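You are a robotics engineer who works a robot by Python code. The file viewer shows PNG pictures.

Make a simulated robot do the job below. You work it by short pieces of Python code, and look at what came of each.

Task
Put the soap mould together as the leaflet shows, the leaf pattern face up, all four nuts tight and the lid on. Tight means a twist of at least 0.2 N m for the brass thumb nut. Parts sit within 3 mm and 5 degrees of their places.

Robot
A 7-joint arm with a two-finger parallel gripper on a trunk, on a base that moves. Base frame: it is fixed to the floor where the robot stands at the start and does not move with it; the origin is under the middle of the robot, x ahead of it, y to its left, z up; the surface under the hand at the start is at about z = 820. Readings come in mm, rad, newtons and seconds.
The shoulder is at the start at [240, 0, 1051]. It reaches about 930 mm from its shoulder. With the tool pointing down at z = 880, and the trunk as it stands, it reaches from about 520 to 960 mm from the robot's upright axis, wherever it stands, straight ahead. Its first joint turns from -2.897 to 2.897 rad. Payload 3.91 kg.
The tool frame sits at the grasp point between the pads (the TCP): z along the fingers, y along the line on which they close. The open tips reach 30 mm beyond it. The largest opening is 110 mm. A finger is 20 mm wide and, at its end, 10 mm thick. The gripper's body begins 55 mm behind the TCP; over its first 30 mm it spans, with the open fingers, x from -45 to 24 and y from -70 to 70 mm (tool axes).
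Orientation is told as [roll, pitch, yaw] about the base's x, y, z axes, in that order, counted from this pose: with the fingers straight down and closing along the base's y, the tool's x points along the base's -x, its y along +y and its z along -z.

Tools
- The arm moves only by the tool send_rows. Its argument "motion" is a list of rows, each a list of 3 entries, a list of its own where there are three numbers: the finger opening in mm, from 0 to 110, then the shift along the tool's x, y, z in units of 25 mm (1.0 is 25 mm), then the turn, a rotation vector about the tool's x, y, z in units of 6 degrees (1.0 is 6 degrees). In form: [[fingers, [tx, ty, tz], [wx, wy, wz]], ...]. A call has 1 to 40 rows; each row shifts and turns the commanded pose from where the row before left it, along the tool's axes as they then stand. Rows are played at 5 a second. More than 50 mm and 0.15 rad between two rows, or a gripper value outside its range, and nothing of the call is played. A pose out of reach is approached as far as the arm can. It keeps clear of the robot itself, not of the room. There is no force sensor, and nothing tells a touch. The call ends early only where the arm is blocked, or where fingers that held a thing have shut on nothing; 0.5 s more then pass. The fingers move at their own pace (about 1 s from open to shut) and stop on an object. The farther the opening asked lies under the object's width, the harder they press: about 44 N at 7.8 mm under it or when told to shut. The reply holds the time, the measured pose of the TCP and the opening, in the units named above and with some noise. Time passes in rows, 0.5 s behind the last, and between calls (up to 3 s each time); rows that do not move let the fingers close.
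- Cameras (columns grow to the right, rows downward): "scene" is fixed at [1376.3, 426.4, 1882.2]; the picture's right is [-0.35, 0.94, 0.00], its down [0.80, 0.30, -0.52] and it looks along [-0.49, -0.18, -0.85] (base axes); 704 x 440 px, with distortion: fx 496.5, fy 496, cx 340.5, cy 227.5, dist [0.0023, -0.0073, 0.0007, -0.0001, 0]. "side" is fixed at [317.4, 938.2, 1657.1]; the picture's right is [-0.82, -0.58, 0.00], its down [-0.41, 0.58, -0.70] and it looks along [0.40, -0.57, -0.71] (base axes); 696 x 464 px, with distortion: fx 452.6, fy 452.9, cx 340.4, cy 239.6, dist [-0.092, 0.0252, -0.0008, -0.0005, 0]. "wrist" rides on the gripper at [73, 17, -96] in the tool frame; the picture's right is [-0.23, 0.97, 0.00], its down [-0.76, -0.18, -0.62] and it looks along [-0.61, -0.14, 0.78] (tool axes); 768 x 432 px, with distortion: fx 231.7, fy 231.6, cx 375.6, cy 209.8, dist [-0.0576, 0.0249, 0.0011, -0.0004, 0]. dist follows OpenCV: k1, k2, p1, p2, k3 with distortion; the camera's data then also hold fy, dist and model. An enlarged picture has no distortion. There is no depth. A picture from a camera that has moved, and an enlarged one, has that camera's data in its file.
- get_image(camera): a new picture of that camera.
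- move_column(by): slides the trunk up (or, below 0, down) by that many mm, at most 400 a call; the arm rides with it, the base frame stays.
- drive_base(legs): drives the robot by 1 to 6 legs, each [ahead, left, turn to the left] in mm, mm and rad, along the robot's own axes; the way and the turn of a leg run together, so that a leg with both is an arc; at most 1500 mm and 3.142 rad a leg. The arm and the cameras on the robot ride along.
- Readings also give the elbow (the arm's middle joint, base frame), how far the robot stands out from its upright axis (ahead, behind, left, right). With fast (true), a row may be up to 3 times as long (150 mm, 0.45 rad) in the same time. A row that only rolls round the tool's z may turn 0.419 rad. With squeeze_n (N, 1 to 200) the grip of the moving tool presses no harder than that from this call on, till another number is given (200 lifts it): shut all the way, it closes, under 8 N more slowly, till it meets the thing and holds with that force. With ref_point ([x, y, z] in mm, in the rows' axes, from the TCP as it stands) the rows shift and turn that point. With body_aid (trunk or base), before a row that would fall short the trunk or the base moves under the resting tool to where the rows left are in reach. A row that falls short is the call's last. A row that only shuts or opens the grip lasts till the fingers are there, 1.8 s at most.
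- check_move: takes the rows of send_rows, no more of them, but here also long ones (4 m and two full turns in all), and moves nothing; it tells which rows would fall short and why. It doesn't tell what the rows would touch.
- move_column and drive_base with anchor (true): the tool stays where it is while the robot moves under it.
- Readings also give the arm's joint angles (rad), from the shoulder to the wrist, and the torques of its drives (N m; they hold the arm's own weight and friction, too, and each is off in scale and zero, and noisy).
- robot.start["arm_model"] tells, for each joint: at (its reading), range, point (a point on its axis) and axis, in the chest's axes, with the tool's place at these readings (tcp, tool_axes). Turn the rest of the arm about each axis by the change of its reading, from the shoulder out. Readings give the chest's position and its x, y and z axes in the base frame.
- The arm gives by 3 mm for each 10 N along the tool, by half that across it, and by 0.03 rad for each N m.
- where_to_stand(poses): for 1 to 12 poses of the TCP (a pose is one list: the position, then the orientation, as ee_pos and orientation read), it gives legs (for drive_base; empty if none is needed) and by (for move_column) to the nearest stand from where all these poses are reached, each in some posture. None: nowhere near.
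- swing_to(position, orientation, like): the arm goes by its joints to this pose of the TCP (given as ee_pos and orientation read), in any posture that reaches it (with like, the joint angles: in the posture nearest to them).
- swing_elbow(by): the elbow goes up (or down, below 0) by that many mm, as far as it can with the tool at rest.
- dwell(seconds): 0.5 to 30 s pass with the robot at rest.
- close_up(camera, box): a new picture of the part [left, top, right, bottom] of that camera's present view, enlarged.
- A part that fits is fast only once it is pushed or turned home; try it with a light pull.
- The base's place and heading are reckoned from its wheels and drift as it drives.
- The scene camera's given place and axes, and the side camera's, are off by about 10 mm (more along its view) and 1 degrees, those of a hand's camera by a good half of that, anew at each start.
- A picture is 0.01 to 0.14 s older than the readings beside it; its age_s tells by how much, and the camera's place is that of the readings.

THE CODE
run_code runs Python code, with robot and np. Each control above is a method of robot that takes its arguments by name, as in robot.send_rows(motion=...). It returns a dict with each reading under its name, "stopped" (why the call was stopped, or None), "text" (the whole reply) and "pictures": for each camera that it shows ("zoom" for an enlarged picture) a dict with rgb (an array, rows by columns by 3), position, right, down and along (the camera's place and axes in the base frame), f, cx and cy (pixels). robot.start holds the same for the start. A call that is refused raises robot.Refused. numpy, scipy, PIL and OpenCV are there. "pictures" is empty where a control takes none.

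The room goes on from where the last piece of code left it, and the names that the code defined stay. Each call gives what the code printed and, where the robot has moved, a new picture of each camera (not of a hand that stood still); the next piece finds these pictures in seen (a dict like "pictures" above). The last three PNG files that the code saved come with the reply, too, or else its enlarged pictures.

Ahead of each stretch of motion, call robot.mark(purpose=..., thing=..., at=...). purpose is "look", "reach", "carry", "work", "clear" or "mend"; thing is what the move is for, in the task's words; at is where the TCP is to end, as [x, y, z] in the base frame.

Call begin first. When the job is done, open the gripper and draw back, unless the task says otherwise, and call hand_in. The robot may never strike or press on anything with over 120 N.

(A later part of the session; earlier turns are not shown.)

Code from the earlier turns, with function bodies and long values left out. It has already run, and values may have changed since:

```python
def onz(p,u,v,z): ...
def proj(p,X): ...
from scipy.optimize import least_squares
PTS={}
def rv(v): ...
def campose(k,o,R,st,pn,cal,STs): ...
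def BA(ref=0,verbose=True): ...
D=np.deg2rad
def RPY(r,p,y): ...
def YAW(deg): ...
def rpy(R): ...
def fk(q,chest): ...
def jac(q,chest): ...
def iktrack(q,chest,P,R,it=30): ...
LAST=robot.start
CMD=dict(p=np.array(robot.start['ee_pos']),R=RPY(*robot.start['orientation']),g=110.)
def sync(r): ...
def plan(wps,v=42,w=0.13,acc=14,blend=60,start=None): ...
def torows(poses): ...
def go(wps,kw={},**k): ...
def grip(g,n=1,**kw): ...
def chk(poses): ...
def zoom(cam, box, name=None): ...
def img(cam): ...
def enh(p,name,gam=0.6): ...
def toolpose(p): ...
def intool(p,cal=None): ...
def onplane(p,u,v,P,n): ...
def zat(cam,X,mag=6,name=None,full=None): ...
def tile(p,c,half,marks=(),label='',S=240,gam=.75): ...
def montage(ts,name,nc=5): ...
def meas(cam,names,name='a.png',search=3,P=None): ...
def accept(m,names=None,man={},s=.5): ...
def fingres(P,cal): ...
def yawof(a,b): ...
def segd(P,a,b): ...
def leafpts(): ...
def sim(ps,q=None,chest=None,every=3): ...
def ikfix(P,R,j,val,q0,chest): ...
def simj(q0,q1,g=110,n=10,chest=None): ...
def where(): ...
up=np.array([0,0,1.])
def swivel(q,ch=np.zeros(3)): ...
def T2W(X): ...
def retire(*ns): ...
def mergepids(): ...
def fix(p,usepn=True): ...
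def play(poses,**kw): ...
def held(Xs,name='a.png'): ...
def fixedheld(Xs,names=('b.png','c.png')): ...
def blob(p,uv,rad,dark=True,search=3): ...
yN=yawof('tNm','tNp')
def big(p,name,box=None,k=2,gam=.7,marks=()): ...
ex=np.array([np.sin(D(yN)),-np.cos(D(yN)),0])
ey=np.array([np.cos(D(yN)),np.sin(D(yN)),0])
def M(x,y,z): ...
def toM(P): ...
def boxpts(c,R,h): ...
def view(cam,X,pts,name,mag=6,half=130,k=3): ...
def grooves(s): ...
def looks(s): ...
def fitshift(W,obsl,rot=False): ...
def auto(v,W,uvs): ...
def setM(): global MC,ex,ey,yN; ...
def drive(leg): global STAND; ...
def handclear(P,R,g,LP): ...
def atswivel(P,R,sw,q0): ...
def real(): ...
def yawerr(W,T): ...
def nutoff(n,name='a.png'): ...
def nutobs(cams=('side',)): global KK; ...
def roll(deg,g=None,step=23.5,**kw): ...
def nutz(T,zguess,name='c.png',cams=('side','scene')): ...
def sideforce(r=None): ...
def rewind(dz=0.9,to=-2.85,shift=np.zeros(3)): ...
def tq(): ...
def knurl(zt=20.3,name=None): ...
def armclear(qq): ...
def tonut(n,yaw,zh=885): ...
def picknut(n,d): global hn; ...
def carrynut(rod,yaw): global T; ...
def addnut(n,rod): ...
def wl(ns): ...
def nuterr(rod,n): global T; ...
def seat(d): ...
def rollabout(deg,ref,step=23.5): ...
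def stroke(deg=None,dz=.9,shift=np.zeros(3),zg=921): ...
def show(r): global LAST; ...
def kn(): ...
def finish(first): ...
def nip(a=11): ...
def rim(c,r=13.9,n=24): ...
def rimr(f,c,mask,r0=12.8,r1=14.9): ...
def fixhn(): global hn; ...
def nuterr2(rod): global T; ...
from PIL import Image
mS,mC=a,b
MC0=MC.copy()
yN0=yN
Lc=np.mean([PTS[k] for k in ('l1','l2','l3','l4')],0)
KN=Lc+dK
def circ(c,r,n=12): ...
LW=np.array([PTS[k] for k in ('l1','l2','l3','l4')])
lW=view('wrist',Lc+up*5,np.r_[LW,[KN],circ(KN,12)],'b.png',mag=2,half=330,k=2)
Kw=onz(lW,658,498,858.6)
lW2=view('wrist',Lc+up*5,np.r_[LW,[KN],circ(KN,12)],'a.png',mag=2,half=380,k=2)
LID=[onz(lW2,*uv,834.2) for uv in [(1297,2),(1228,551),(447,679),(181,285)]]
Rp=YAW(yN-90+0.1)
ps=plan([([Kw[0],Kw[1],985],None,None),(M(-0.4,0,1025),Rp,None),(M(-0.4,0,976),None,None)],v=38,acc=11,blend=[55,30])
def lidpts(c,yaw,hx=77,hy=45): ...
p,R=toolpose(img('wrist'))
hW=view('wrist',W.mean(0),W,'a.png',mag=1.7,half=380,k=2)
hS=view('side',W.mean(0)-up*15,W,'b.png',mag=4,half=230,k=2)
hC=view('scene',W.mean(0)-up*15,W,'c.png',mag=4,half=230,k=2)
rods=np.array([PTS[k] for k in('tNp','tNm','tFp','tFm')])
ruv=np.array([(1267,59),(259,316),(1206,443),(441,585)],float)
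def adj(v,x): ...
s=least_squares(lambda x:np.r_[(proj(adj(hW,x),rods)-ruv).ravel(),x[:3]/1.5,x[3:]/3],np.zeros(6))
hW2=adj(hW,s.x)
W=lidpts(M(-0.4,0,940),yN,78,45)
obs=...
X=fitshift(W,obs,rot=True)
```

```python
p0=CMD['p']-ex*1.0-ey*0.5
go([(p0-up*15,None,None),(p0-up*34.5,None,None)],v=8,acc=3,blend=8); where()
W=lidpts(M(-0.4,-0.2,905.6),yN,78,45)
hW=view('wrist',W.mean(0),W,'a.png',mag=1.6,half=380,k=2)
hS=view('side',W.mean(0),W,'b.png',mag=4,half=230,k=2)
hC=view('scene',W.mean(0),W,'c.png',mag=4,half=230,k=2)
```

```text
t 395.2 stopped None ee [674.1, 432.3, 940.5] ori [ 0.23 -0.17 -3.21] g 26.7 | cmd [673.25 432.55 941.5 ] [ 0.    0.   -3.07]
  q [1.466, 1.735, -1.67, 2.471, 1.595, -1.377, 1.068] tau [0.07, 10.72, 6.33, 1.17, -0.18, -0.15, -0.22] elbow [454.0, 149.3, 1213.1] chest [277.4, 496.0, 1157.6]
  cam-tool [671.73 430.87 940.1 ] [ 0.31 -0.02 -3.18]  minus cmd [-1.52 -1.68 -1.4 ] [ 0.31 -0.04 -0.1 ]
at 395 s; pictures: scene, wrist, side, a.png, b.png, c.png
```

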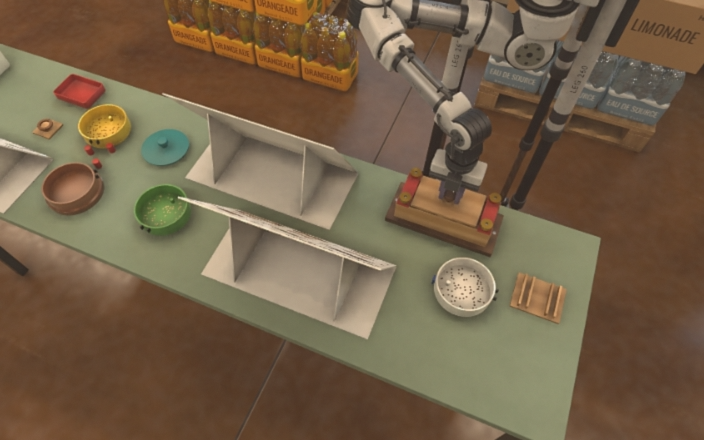

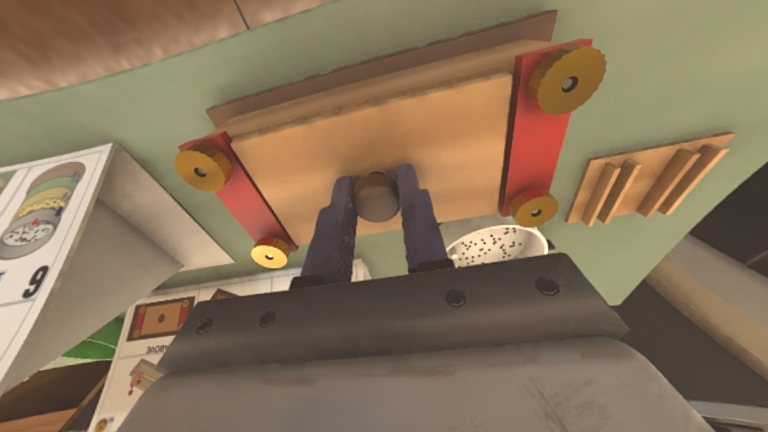

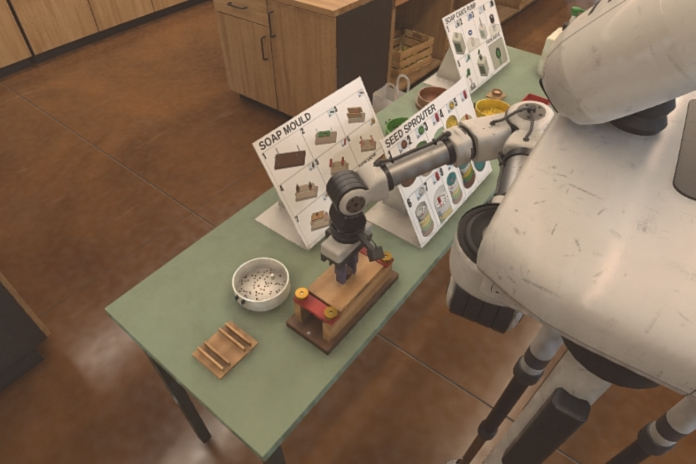

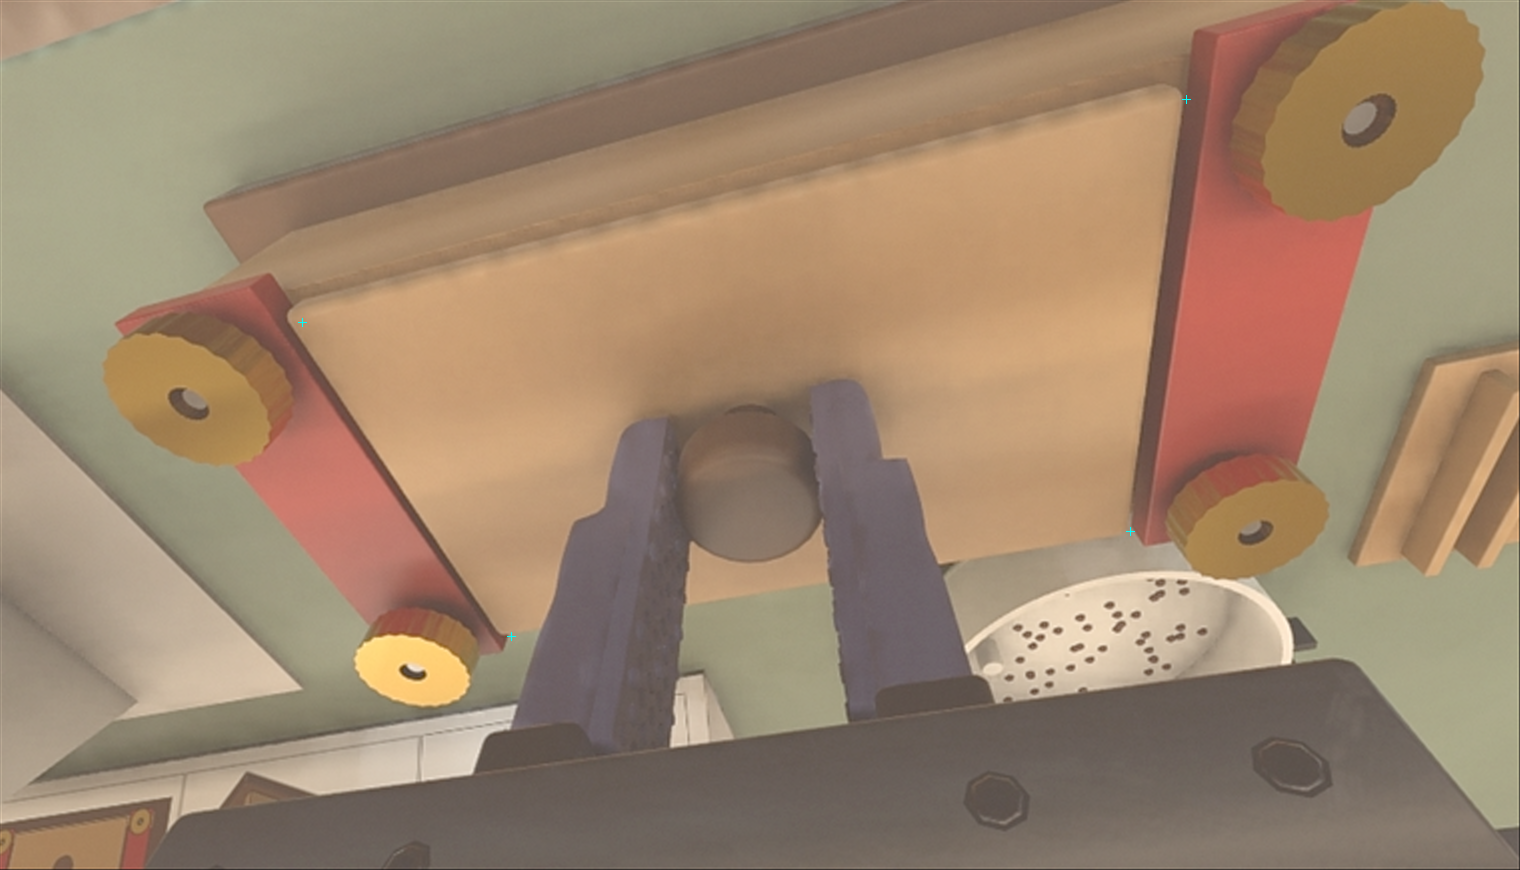

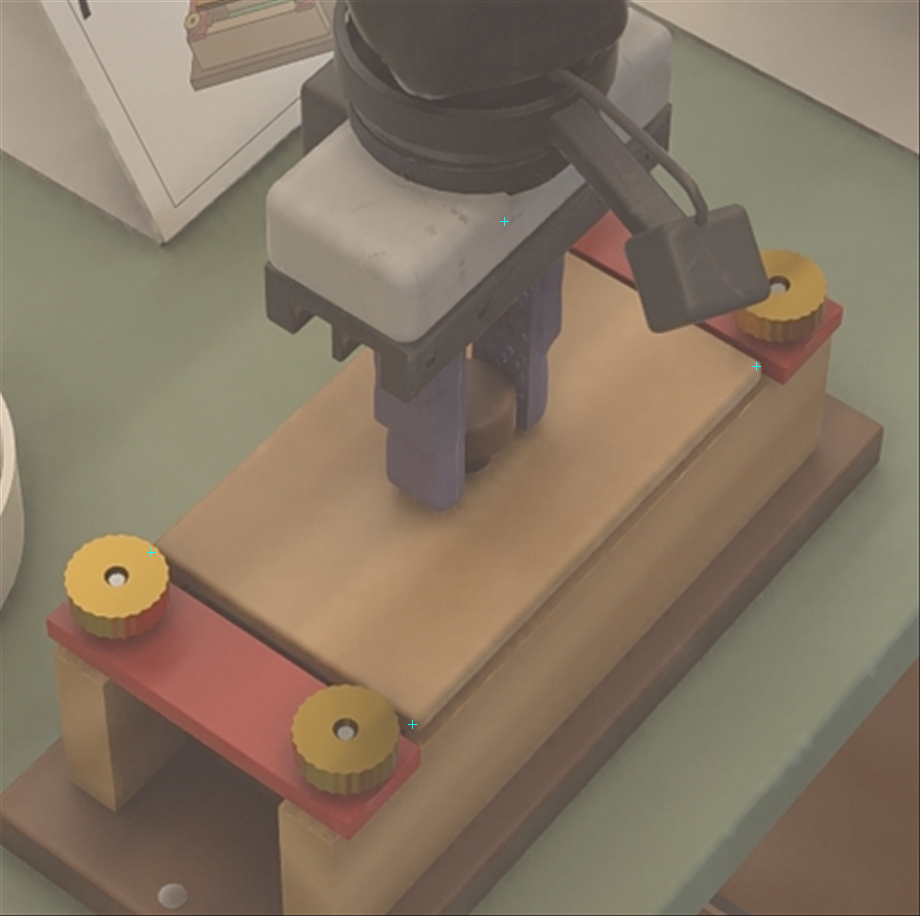

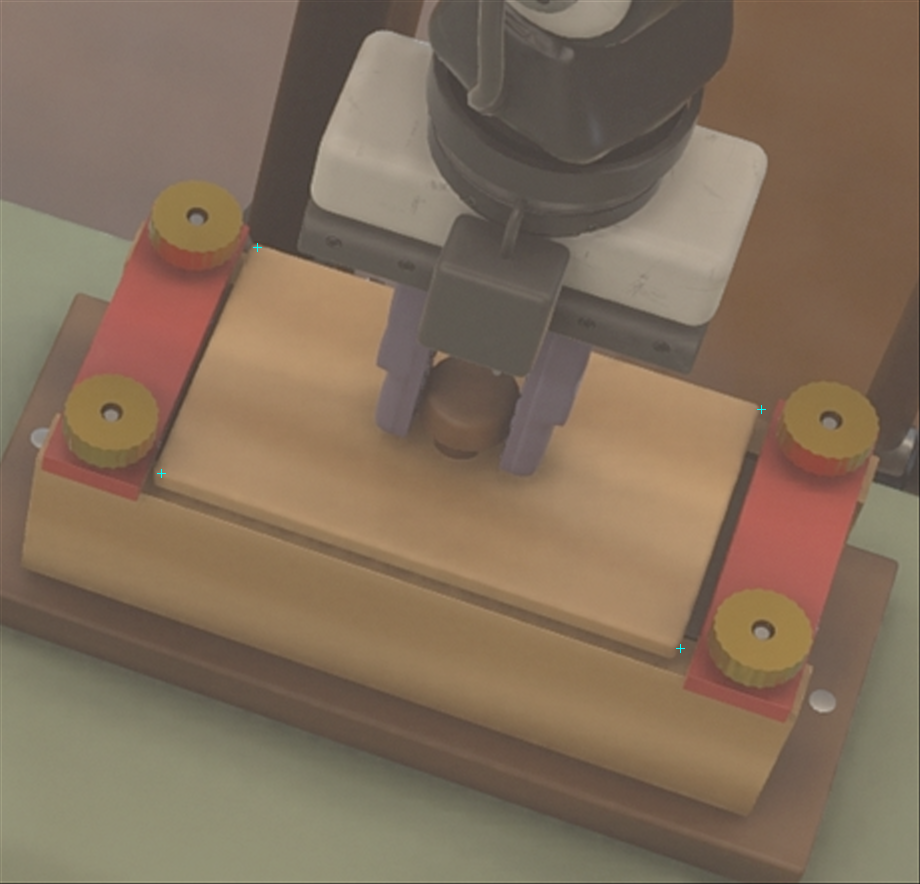

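```python
def lidfit(hW,ruv,luv,hS,suv,hC,cuv,z=905.6):
    ruv=np.array(ruv,float)
    s=least_squares(lambda x:np.r_[(proj(adj(hW,x),rods)-ruv).ravel(),x[:3]/1.5,x[3:]/3],np.zeros(6)); print(s.x,s.fun[:8]); h2=adj(hW,s.x)
    W=lidpts(M(-0.4,0,z),yN,78,45)
    X=fitshift(W,auto(h2,W,luv)+auto(hS,W,suv)+auto(hC,W,cuv),rot=True); print([toM(x).round(1) for x in X],toM(X.mean(0)))
    print('wrist only',[toM(onz(h2,*uv,X[:,2].mean())).round(1) for uv in luv]); return X,h2
X,h2=lidfit(hW,[(1359,118),(194,398),(1252,527),(415,667)],[(1183,95),(1130,531),(506,638),(286,317)],hS,[(414,721),(762,363)],hC,[(251,244),(758,405),(676,648),(155,472)])
print('bars',[toM(onz(h2,*uv,905.6)).round(1) for uv in [(1214,37),(1147,546),(254,288),(501,652)]])
print('wall edge',[toM(onz(h2,*uv,897.4)).round(1) for uv in [(600,208),(1050,87)]])
```

```text
[ 1.68  0.4  -0.05  0.55  1.39 -0.64] [ 0.55 -0.07  0.11  0.36 -0.88 -0.01  0.04 -0.23]
shift [-0.01 -1.15  0.96  3.87  2.67 -0.71] rms 2.2190478377612224
[array([ 44.6, -79.2, 906.1]), array([-45.4, -79.1, 906.4]), array([ 44.7,  76.8, 906.7]), array([-45.3,  76.9, 907. ])] [ -0.35  -1.15 906.56]
wrist only [array([-44.9,  77.3, 906.6]), array([ 44.9,  77.8, 906.6]), array([ 45.2, -78.4, 906.6]), array([-45.9, -79. , 906.6])]
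bars [array([-51.5,  81.1, 905.6]), array([ 51.7,  82.6, 905.6]), array([-51.8, -82. , 905.6]), array([ 51. , -82.9, 905.6])]
wall edge [array([-48.3, -18. , 897.4]), array([-48.8,  60.3, 897.4])]
at 395 s; pictures: none, as the robot has not moved
```

```python
pseat=CMD['p']+ey*0.6-up*1.0
robot.mark(purpose='work',thing='lid',at=[float(x) for x in pseat])
tau0=np.array(LAST['joint torques'])
play([(pseat+up*0.3,CMD['R'],0),(pseat-up*1.5,CMD['R'],0),(pseat-up*3.8,CMD['R'],0),(pseat-up*5.5,CMD['R'],0)]); where()
print(np.array(LAST['joint torques'])-tau0)
W=lidpts(M(-0.4,-0.2,905.6),yN,78,45)
hW=view('wrist',W.mean(0),W,'a.png',mag=1.6,half=380,k=2)
hS=view('side',W.mean(0),W,'b.png',mag=4,half=230,k=2)
hC=view('scene',W.mean(0),W,'c.png',mag=4,half=230,k=2)
```

```text
t 396.2 stopped None ee [673.1, 431.7, 938.4] ori [-0.11 -0.11 -3.15] g 26.7 | cmd [673.28 433.15 935.  ] [ 0.    0.   -3.07]
  q [1.457, 1.733, -1.679, 2.47, 1.587, -1.379, 1.075] tau [0.42, 9.16, 2.83, 0.46, -0.5, 0.32, -0.34] elbow [457.8, 146.0, 1211.1] chest [275.9, 497.3, 1157.7]
  cam-tool [671.29 430.72 938.72] [-0.13 -0.01 -3.35]  minus cmd [-1.98 -2.43  3.72] [-0.13 -0.   -0.28]
[ 0.35 -1.56 -3.5  -0.71 -0.32  0.47 -0.12]
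at 396 s; pictures: scene, wrist, side, a.png, b.png, c.png
```

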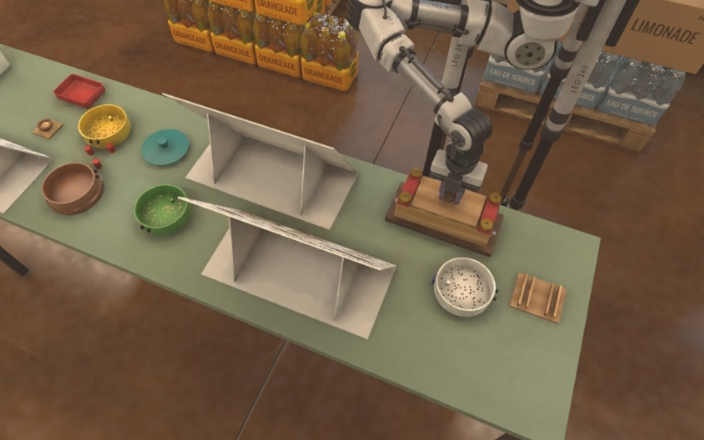

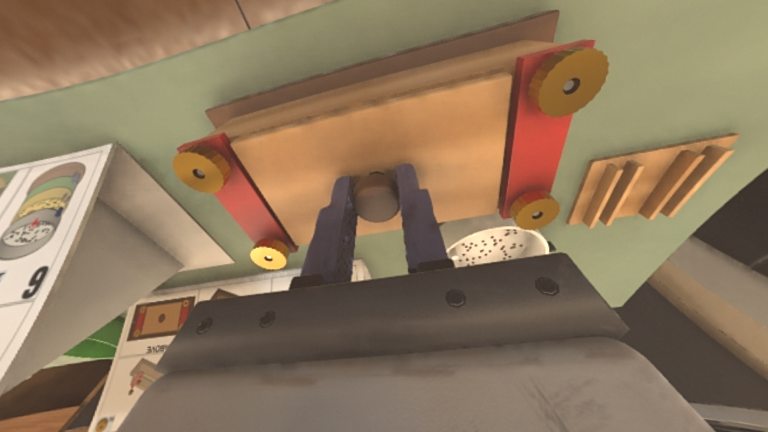

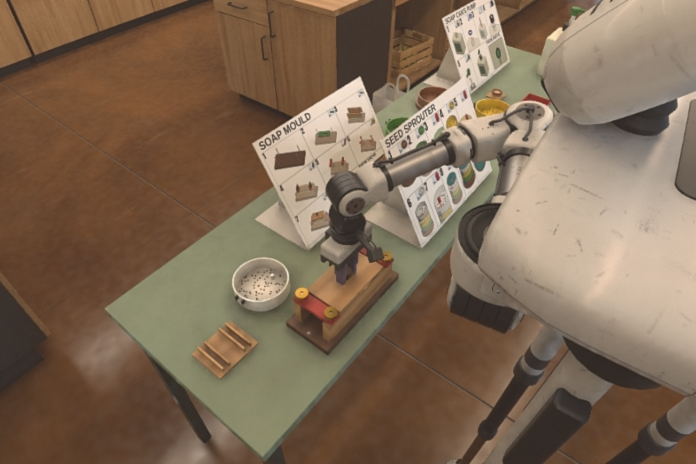

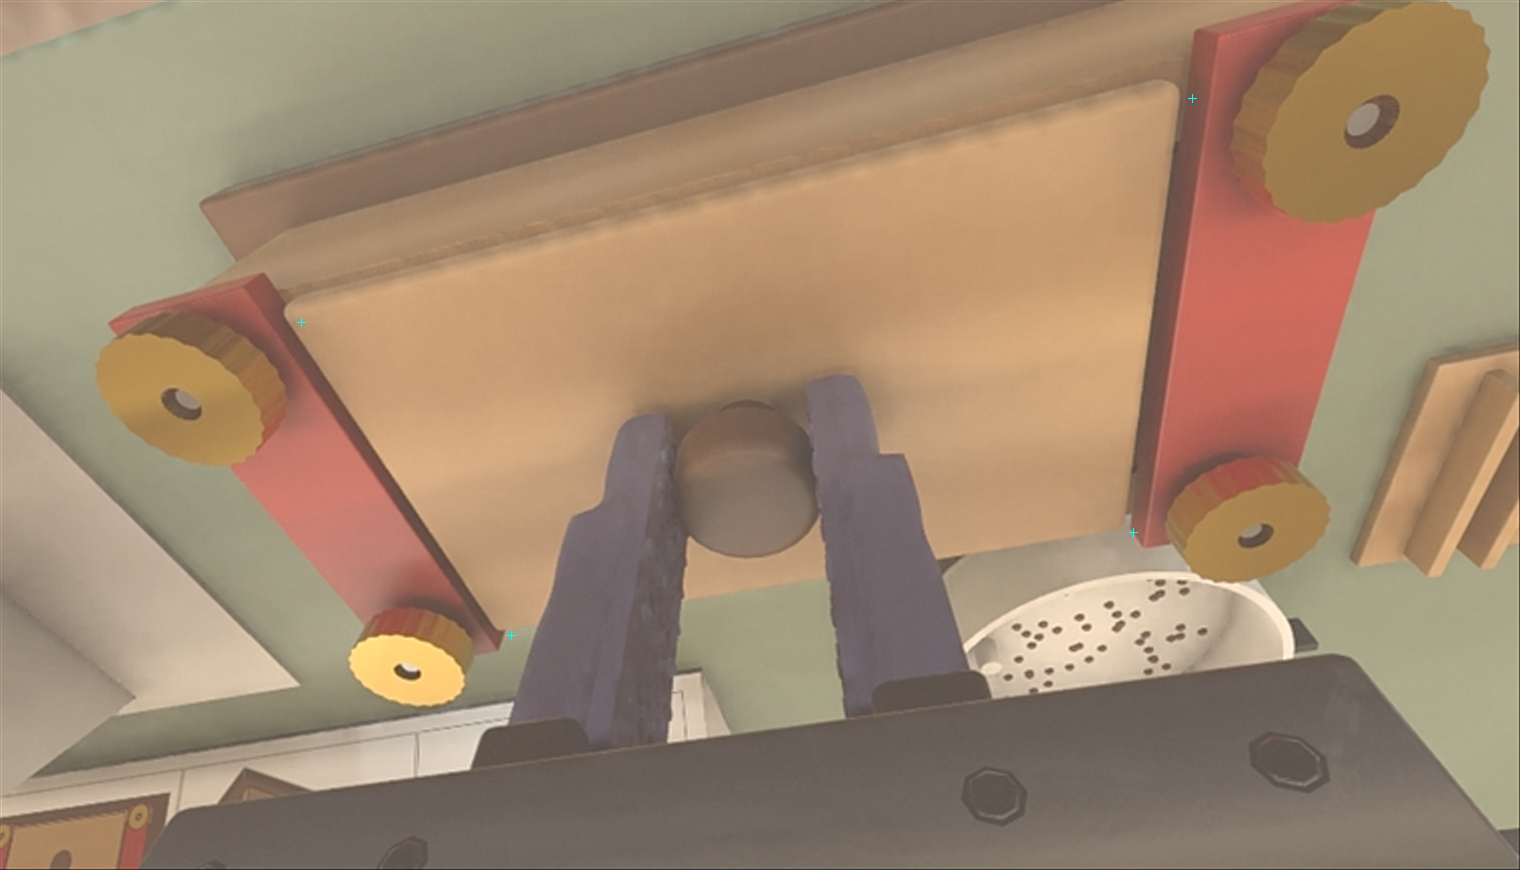

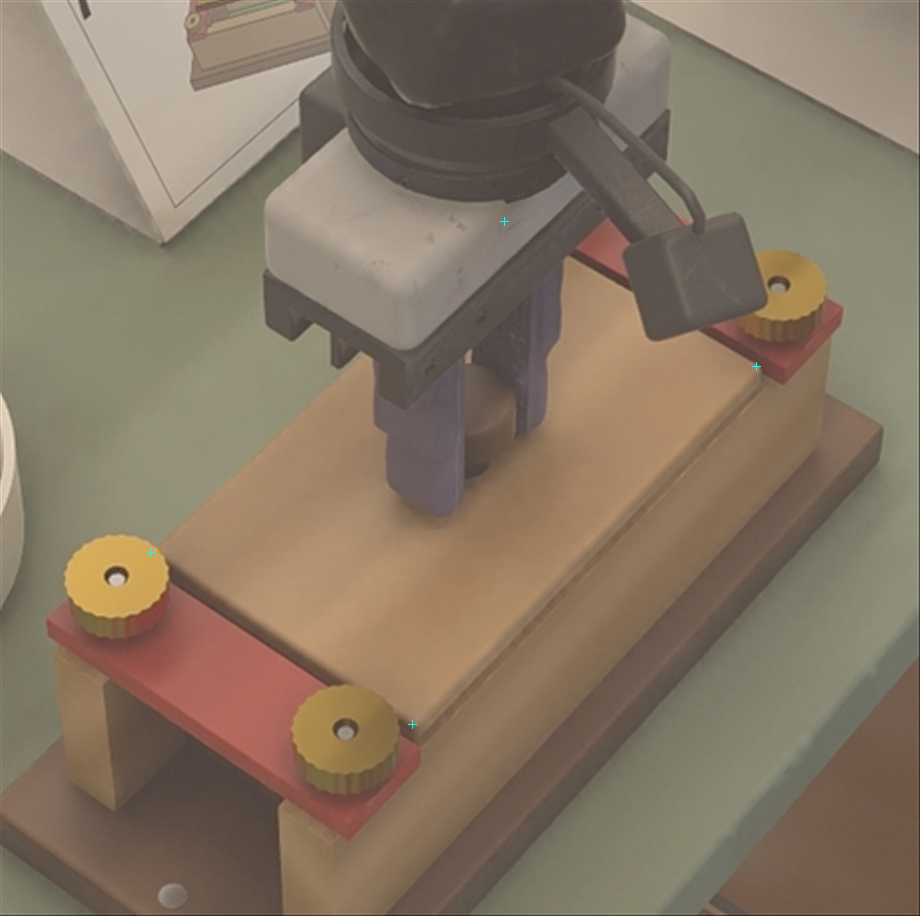

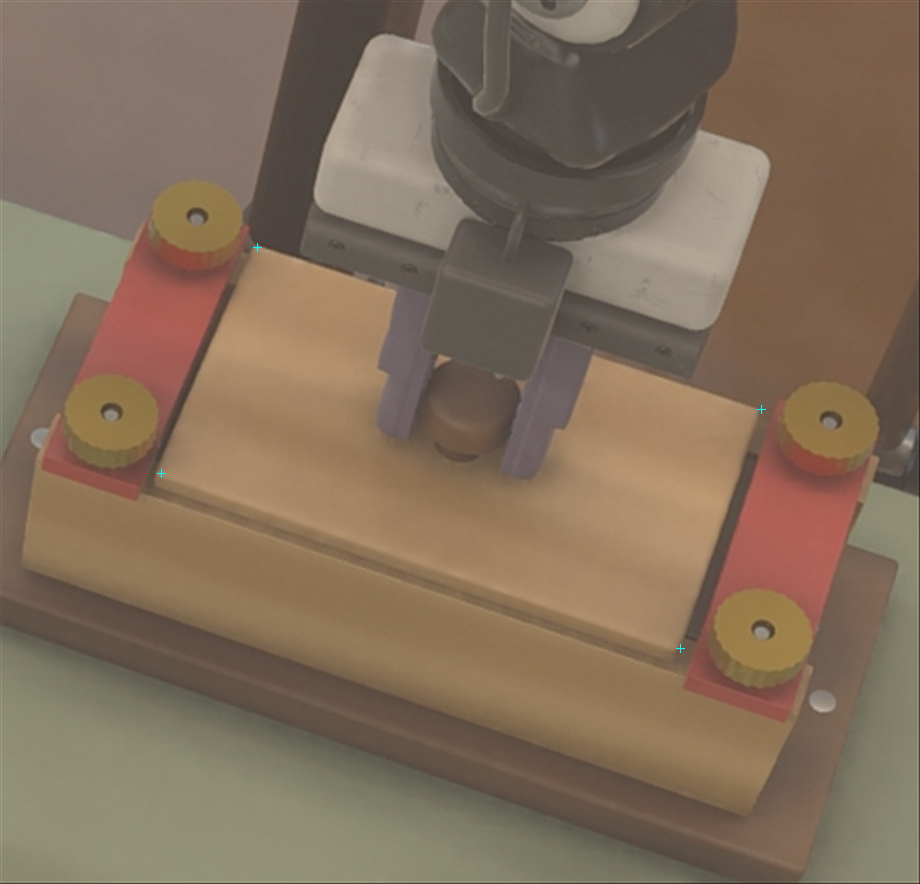

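```python
X,h2=lidfit(hW,[(1361,119),(187,399),(1253,529),(410,666)],[(1180,91),(1126,528),(283,314)],hS,[(413,725),(761,367)],hC,[(253,247),(758,409),(677,651),(156,475)])
pts=np.array([M(44.6,y,z) for y in(50,) for z in(905.3,897.4)]+[M(48.3,50,897.4)])
view('scene',M(45,62,901),pts,'a.png',half=50,k=9)
pts=np.array([M(-45.4,y,z) for y in(50,) for z in(905.3,897.4)]+[M(-48.6,50,897.4)])
view('side',M(-45,62,901),pts,'b.png',half=50,k=9)
pts=np.array([M(-45.4,y,z) for y in(60,) for z in(905.3,897.4)]+[M(-48.6,60,897.4)])
view('wrist',M(-45,72,901),[],'c.png',half=200,k=2);
```

```text
[ 1.75  1.18 -0.22  1.3   0.46  0.36] [ 0.73 -0.7   0.35  0.16 -1.65  0.71  0.39  0.27]
shift [-0.22 -0.9  -0.61  3.3   6.72 -2.7 ] rms 1.6320771592259127
[array([ 44.2, -79. , 904.4]), array([-45.8, -78.8, 905.1]), array([ 44.6,  77. , 904.9]), array([-45.4,  77.2, 905.5])] [ -0.57  -0.91 904.99]
wrist only [array([-45.1,  77.6, 905. ]), array([ 44.8,  77.7, 905. ]), array([-45.9, -79.1, 905. ])]
at 396 s; pictures: a.png, b.png, c.png
```

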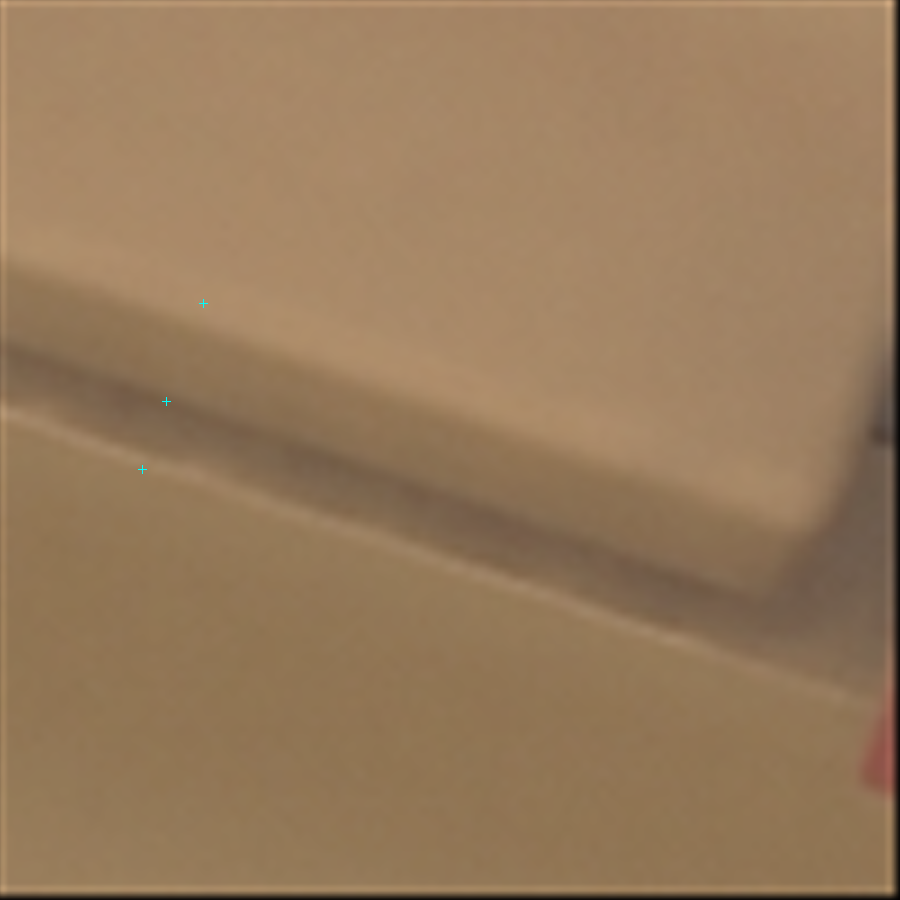

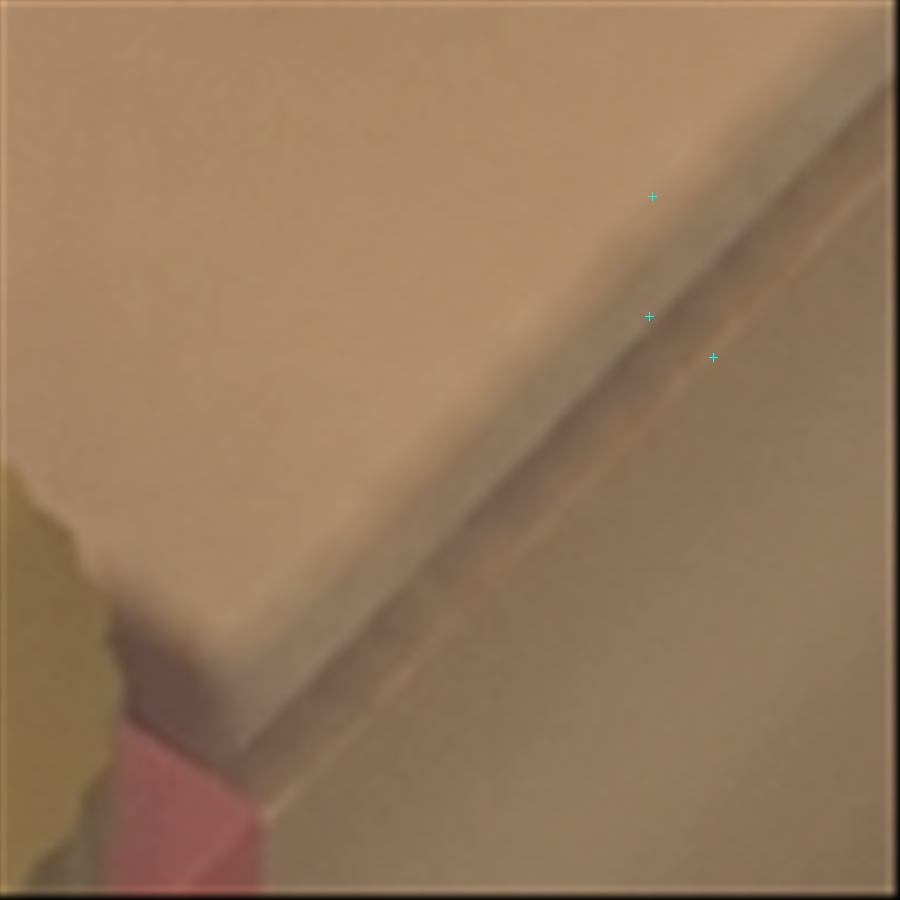

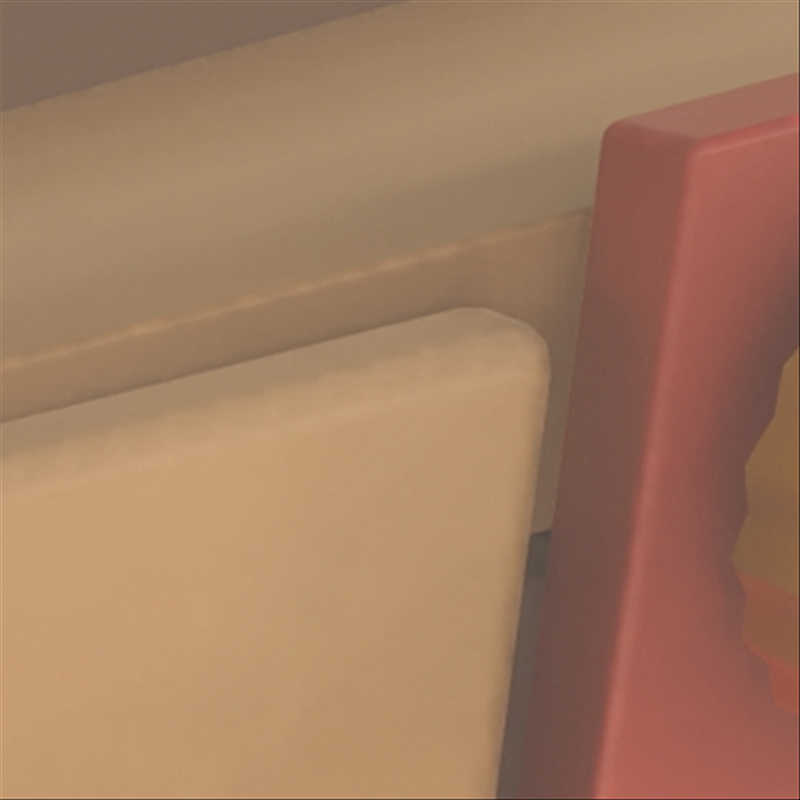

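```python
end=np.array([715,455,1085.])
robot.mark(purpose='clear',thing='lid',at=[float(x) for x in end])
pr=CMD['p']+up*3.8
play([(pr,CMD['R'],0),(pr,CMD['R'],52)])
assert LAST['gripper_width']>45
go([(pr+up*60,None,None),(end,None,None)],blend=35); where()
W=lidpts(M(-0.4,-0.3,905.3),yN,78,45)
fW=view('wrist',W.mean(0),[],'a.png',mag=2.4,half=380,k=2)
fS=view('side',W.mean(0)-up*20,W,'b.png',mag=3.6,half=230,k=2)
fC=view('scene',W.mean(0)-up*20,W,'c.png',mag=3.6,half=230,k=2)
```

```text
t 397.2 stopped None ee [671.8, 433.4, 938.5] ori [-0.11 -0.11 -3.15] g 52.0 | cmd [673.28 433.15 938.8 ] [ 0.    0.   -3.07]
  q [1.457, 1.731, -1.677, 2.473, 1.587, -1.379, 1.079] tau [0.61, 11.36, 6.36, 1.36, -0.12, -0.16, -0.3] elbow [458.6, 148.0, 1210.7] chest [277.3, 498.1, 1157.5]
t 399.1 stopped None ee [713.5, 455.2, 1086.0] ori [-0.11 -0.11 -3.15] g 52.0 | cmd [ 715.  455. 1085.] [ 0.    0.   -3.07]
  q [1.37, 1.892, -1.299, 2.281, 1.988, -1.56, 1.025] tau [0.73, 10.61, 6.58, -1.98, -0.19, -0.15, -0.28] elbow [482.0, 174.9, 1280.3] chest [277.1, 496.7, 1157.4]
  cam-tool [ 713.59  453.62 1084.95] [-0.1   0.04 -3.15]  minus cmd [-1.41 -1.38 -0.05] [-0.1   0.05 -0.08]
at 399 s; pictures: scene, wrist, side, a.png, b.png, c.png
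```

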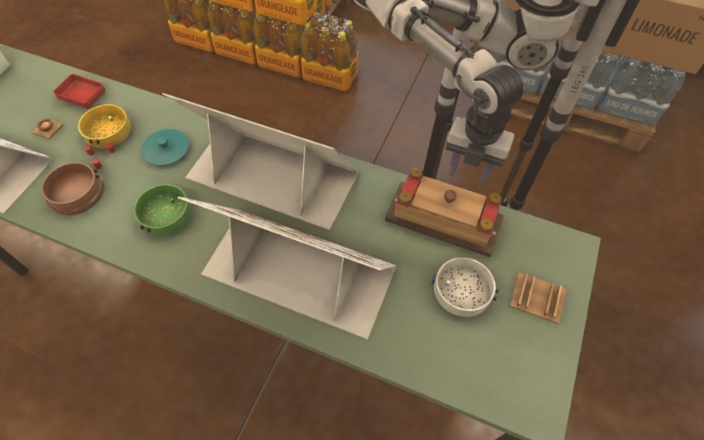

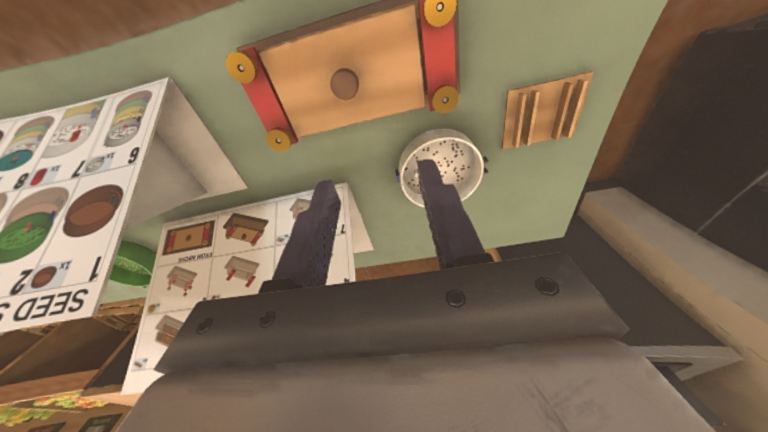

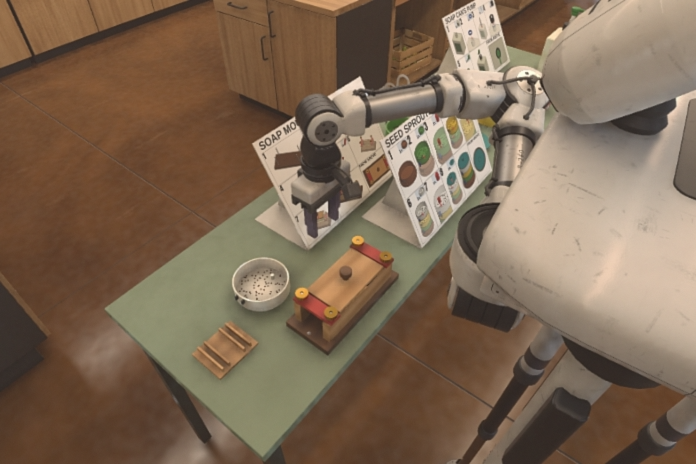

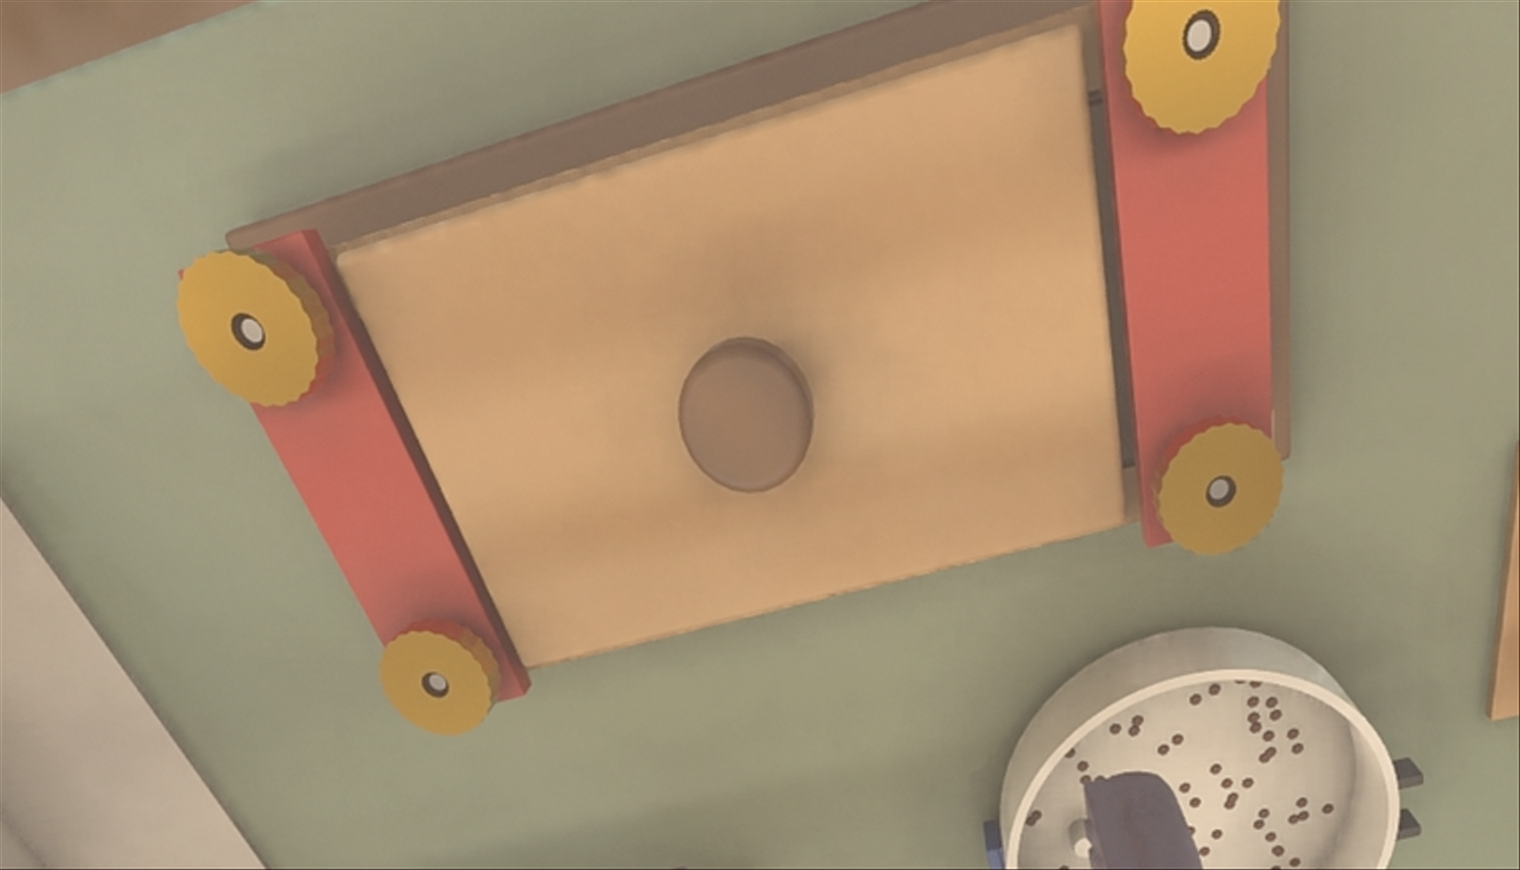

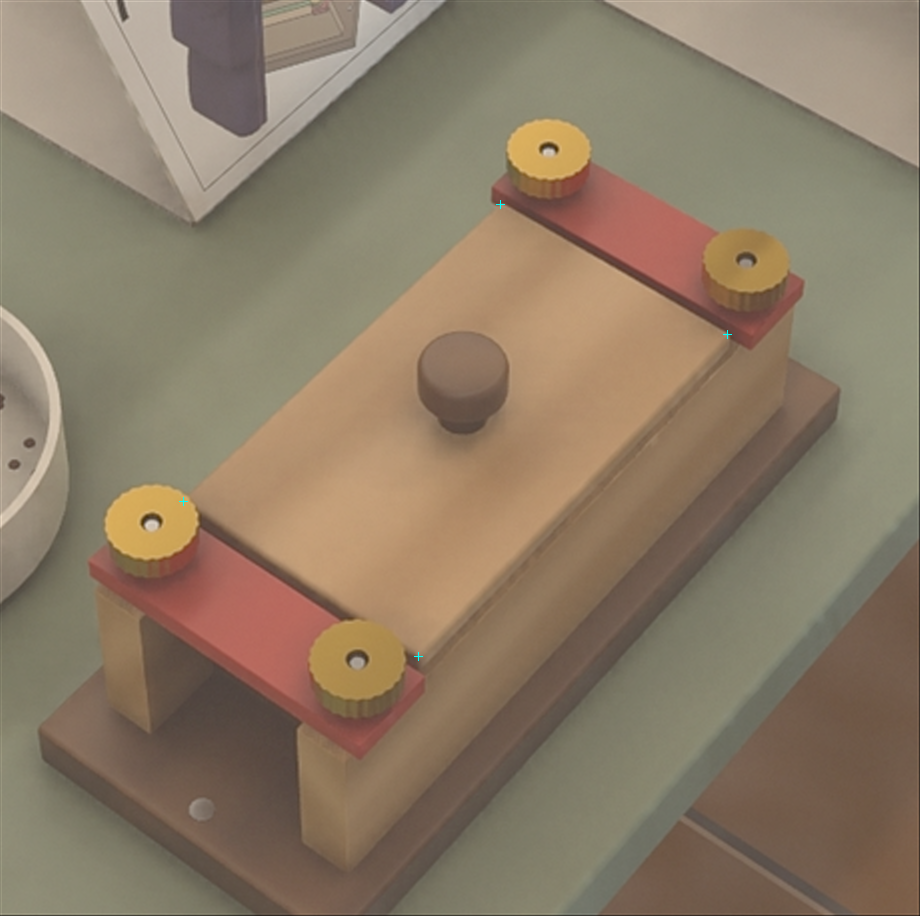

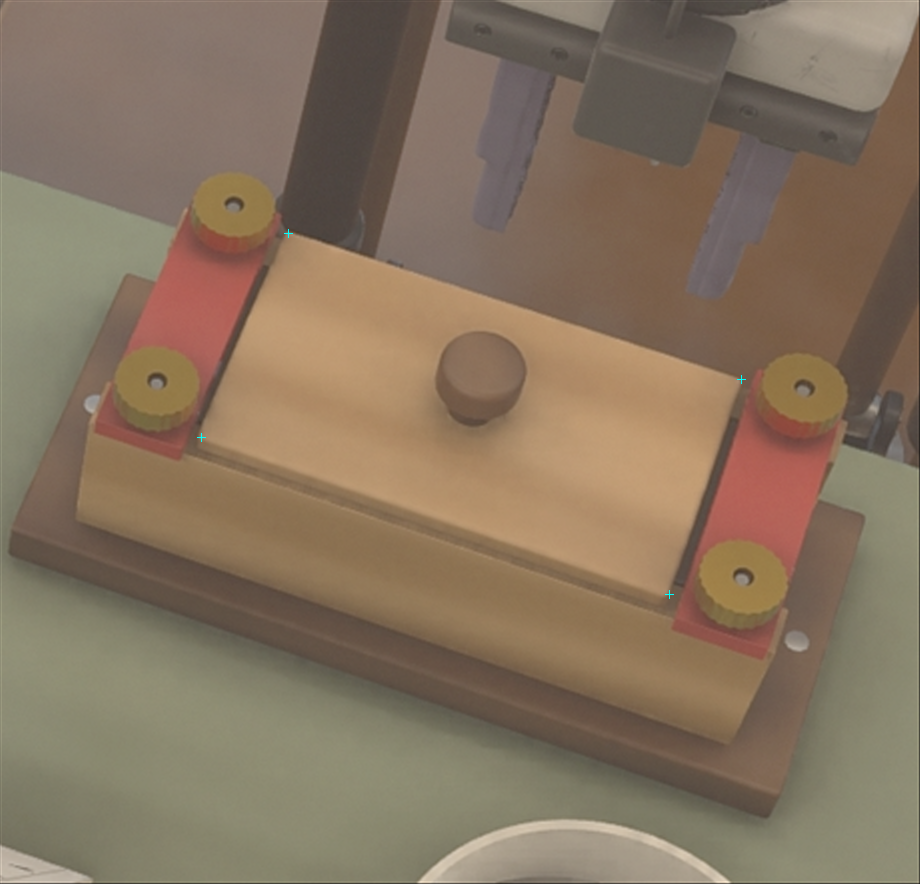

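```python
X,h2=lidfit(fW,[(1199,35),(252,329),(1219,488),(438,682)],[(1081,25),(1125,521),(527,669),(336,259)],fS,[(419,657),(731,335),(502,205)],fC,[(285,233),(739,378),(667,597),(198,439)])
print('yaw vs mould',np.rad2deg(np.arctan2(*(X[2]-X[0])[[1,0]]))-yN)
A=robot.start['pictures']['scene']['rgb']; B=img('scene')['rgb']
Image.fromarray(np.vstack([A,B]).astype(np.uint8)).resize((1056,1320)).save('a.png')
view('wrist',[880,30,890],[],'b.png',mag=4,half=380,k=2)
Image.open('b.png').rotate(180).save('b.png')
```

```text
[ 0.54 -0.01  0.54  1.19 -1.02 -1.31] [-0.17 -0.23  0.17  0.24  0.31  0.57 -0.31 -0.53]
shift [-0.21 -0.63 -0.77 -0.26  5.65 -1.65] rms 1.8176495068745098
[array([ 44.3, -78.7, 904.6]), array([-45.7, -78.6, 905.1]), array([ 44.6,  77.3, 904.5]), array([-45.4,  77.4, 905. ])] [ -0.57  -0.64 904.83]
wrist only [array([-45.5,  78.1, 904.8]), array([ 44.9,  77.4, 904.8]), array([ 45.2, -79.1, 904.8]), array([-46. , -78.8, 904.8])]
yaw vs mould -0.09470064827698366
at 399 s; pictures: a.png, b.png
```

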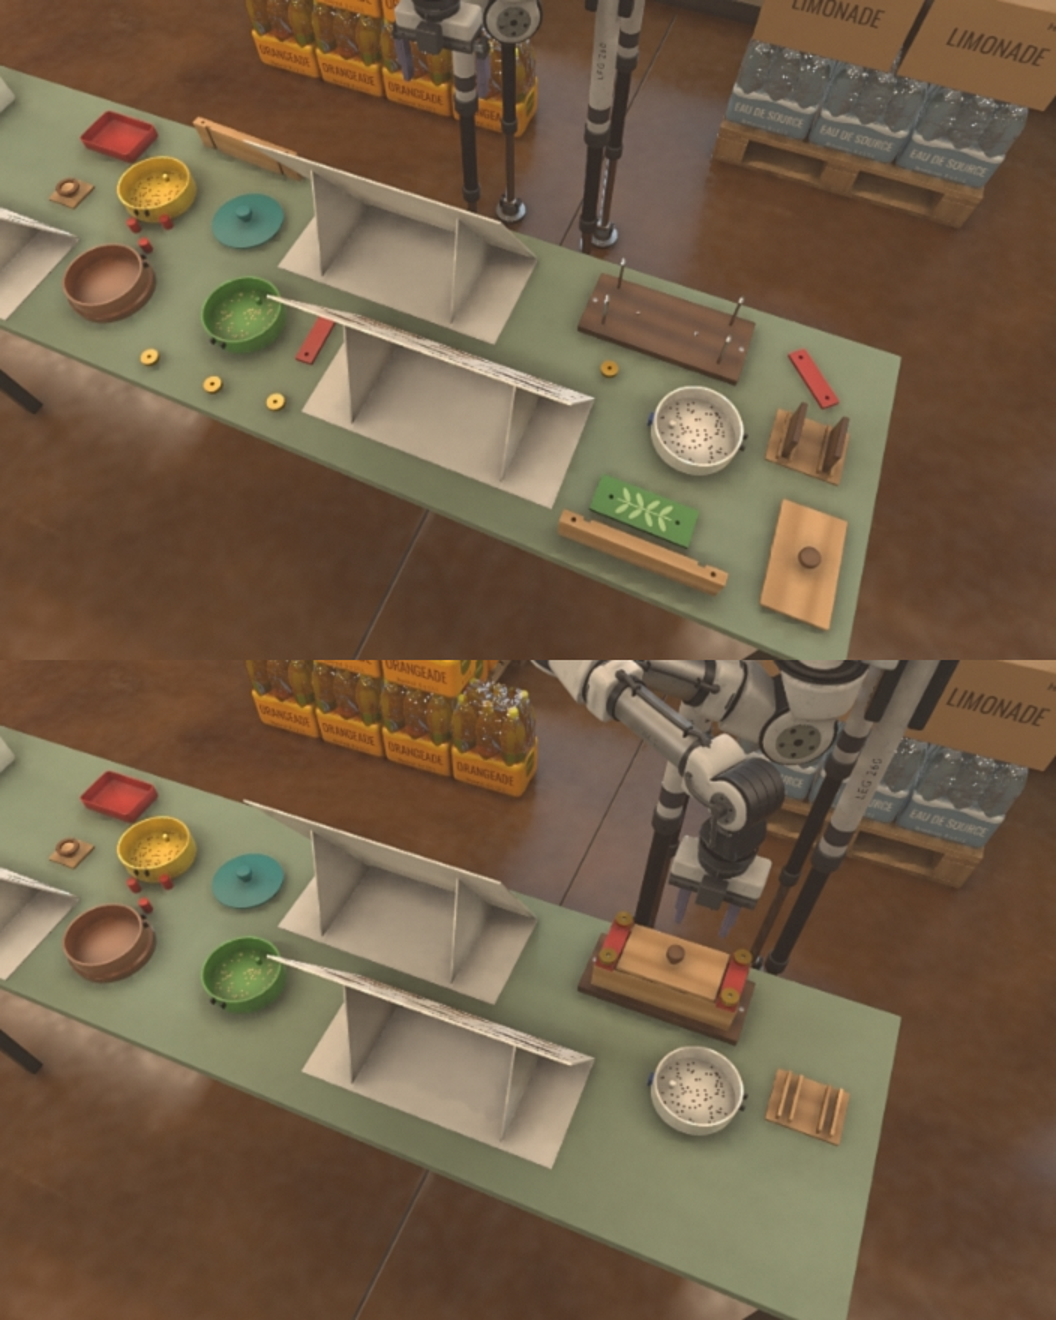

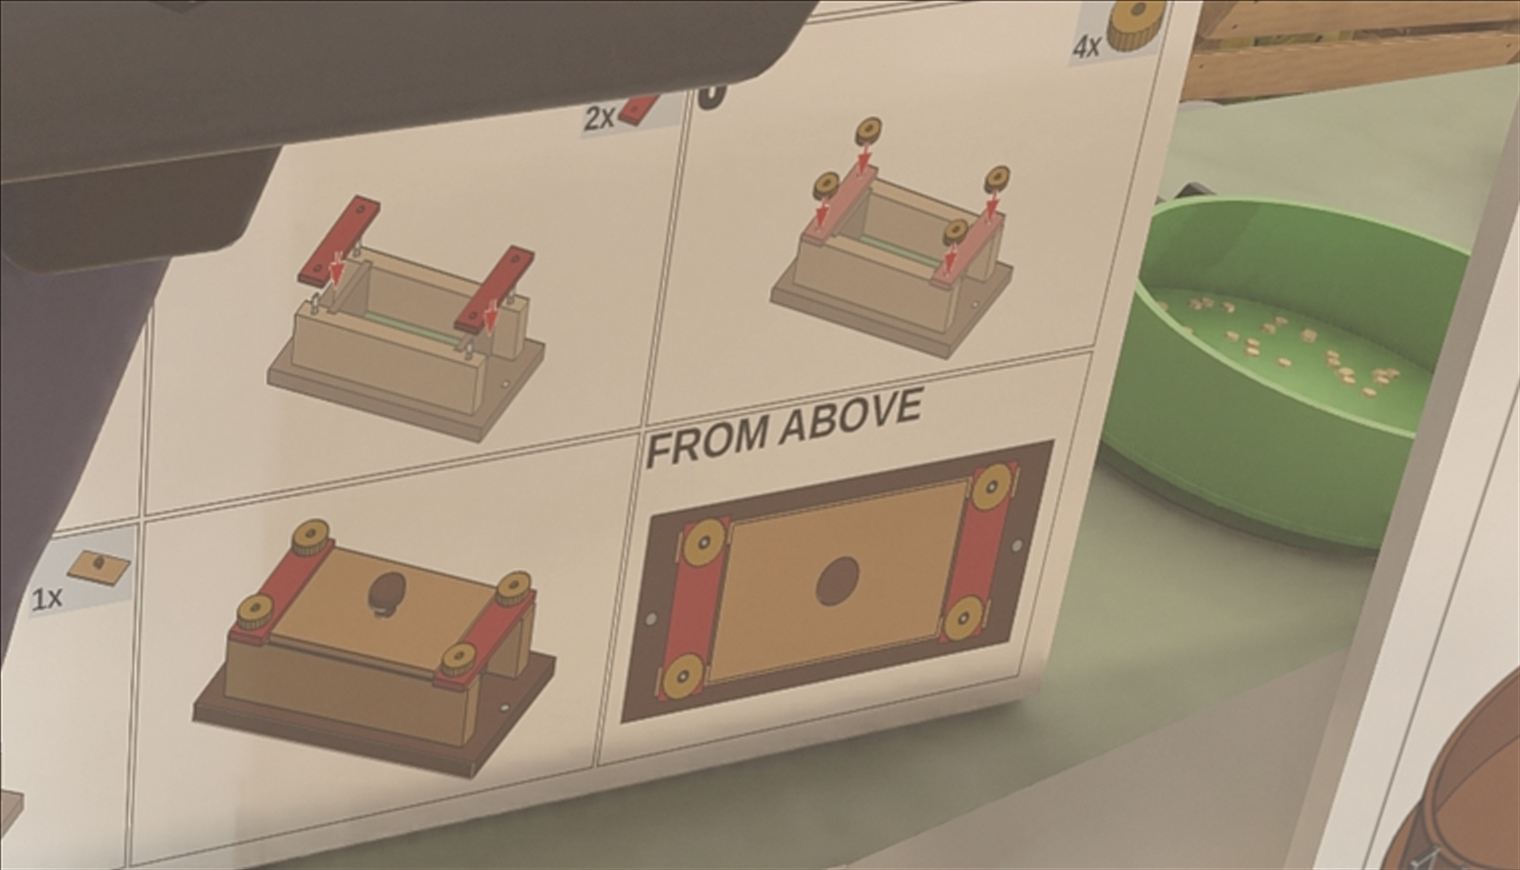

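Request:
hand_in()

```text
Handed in.
```

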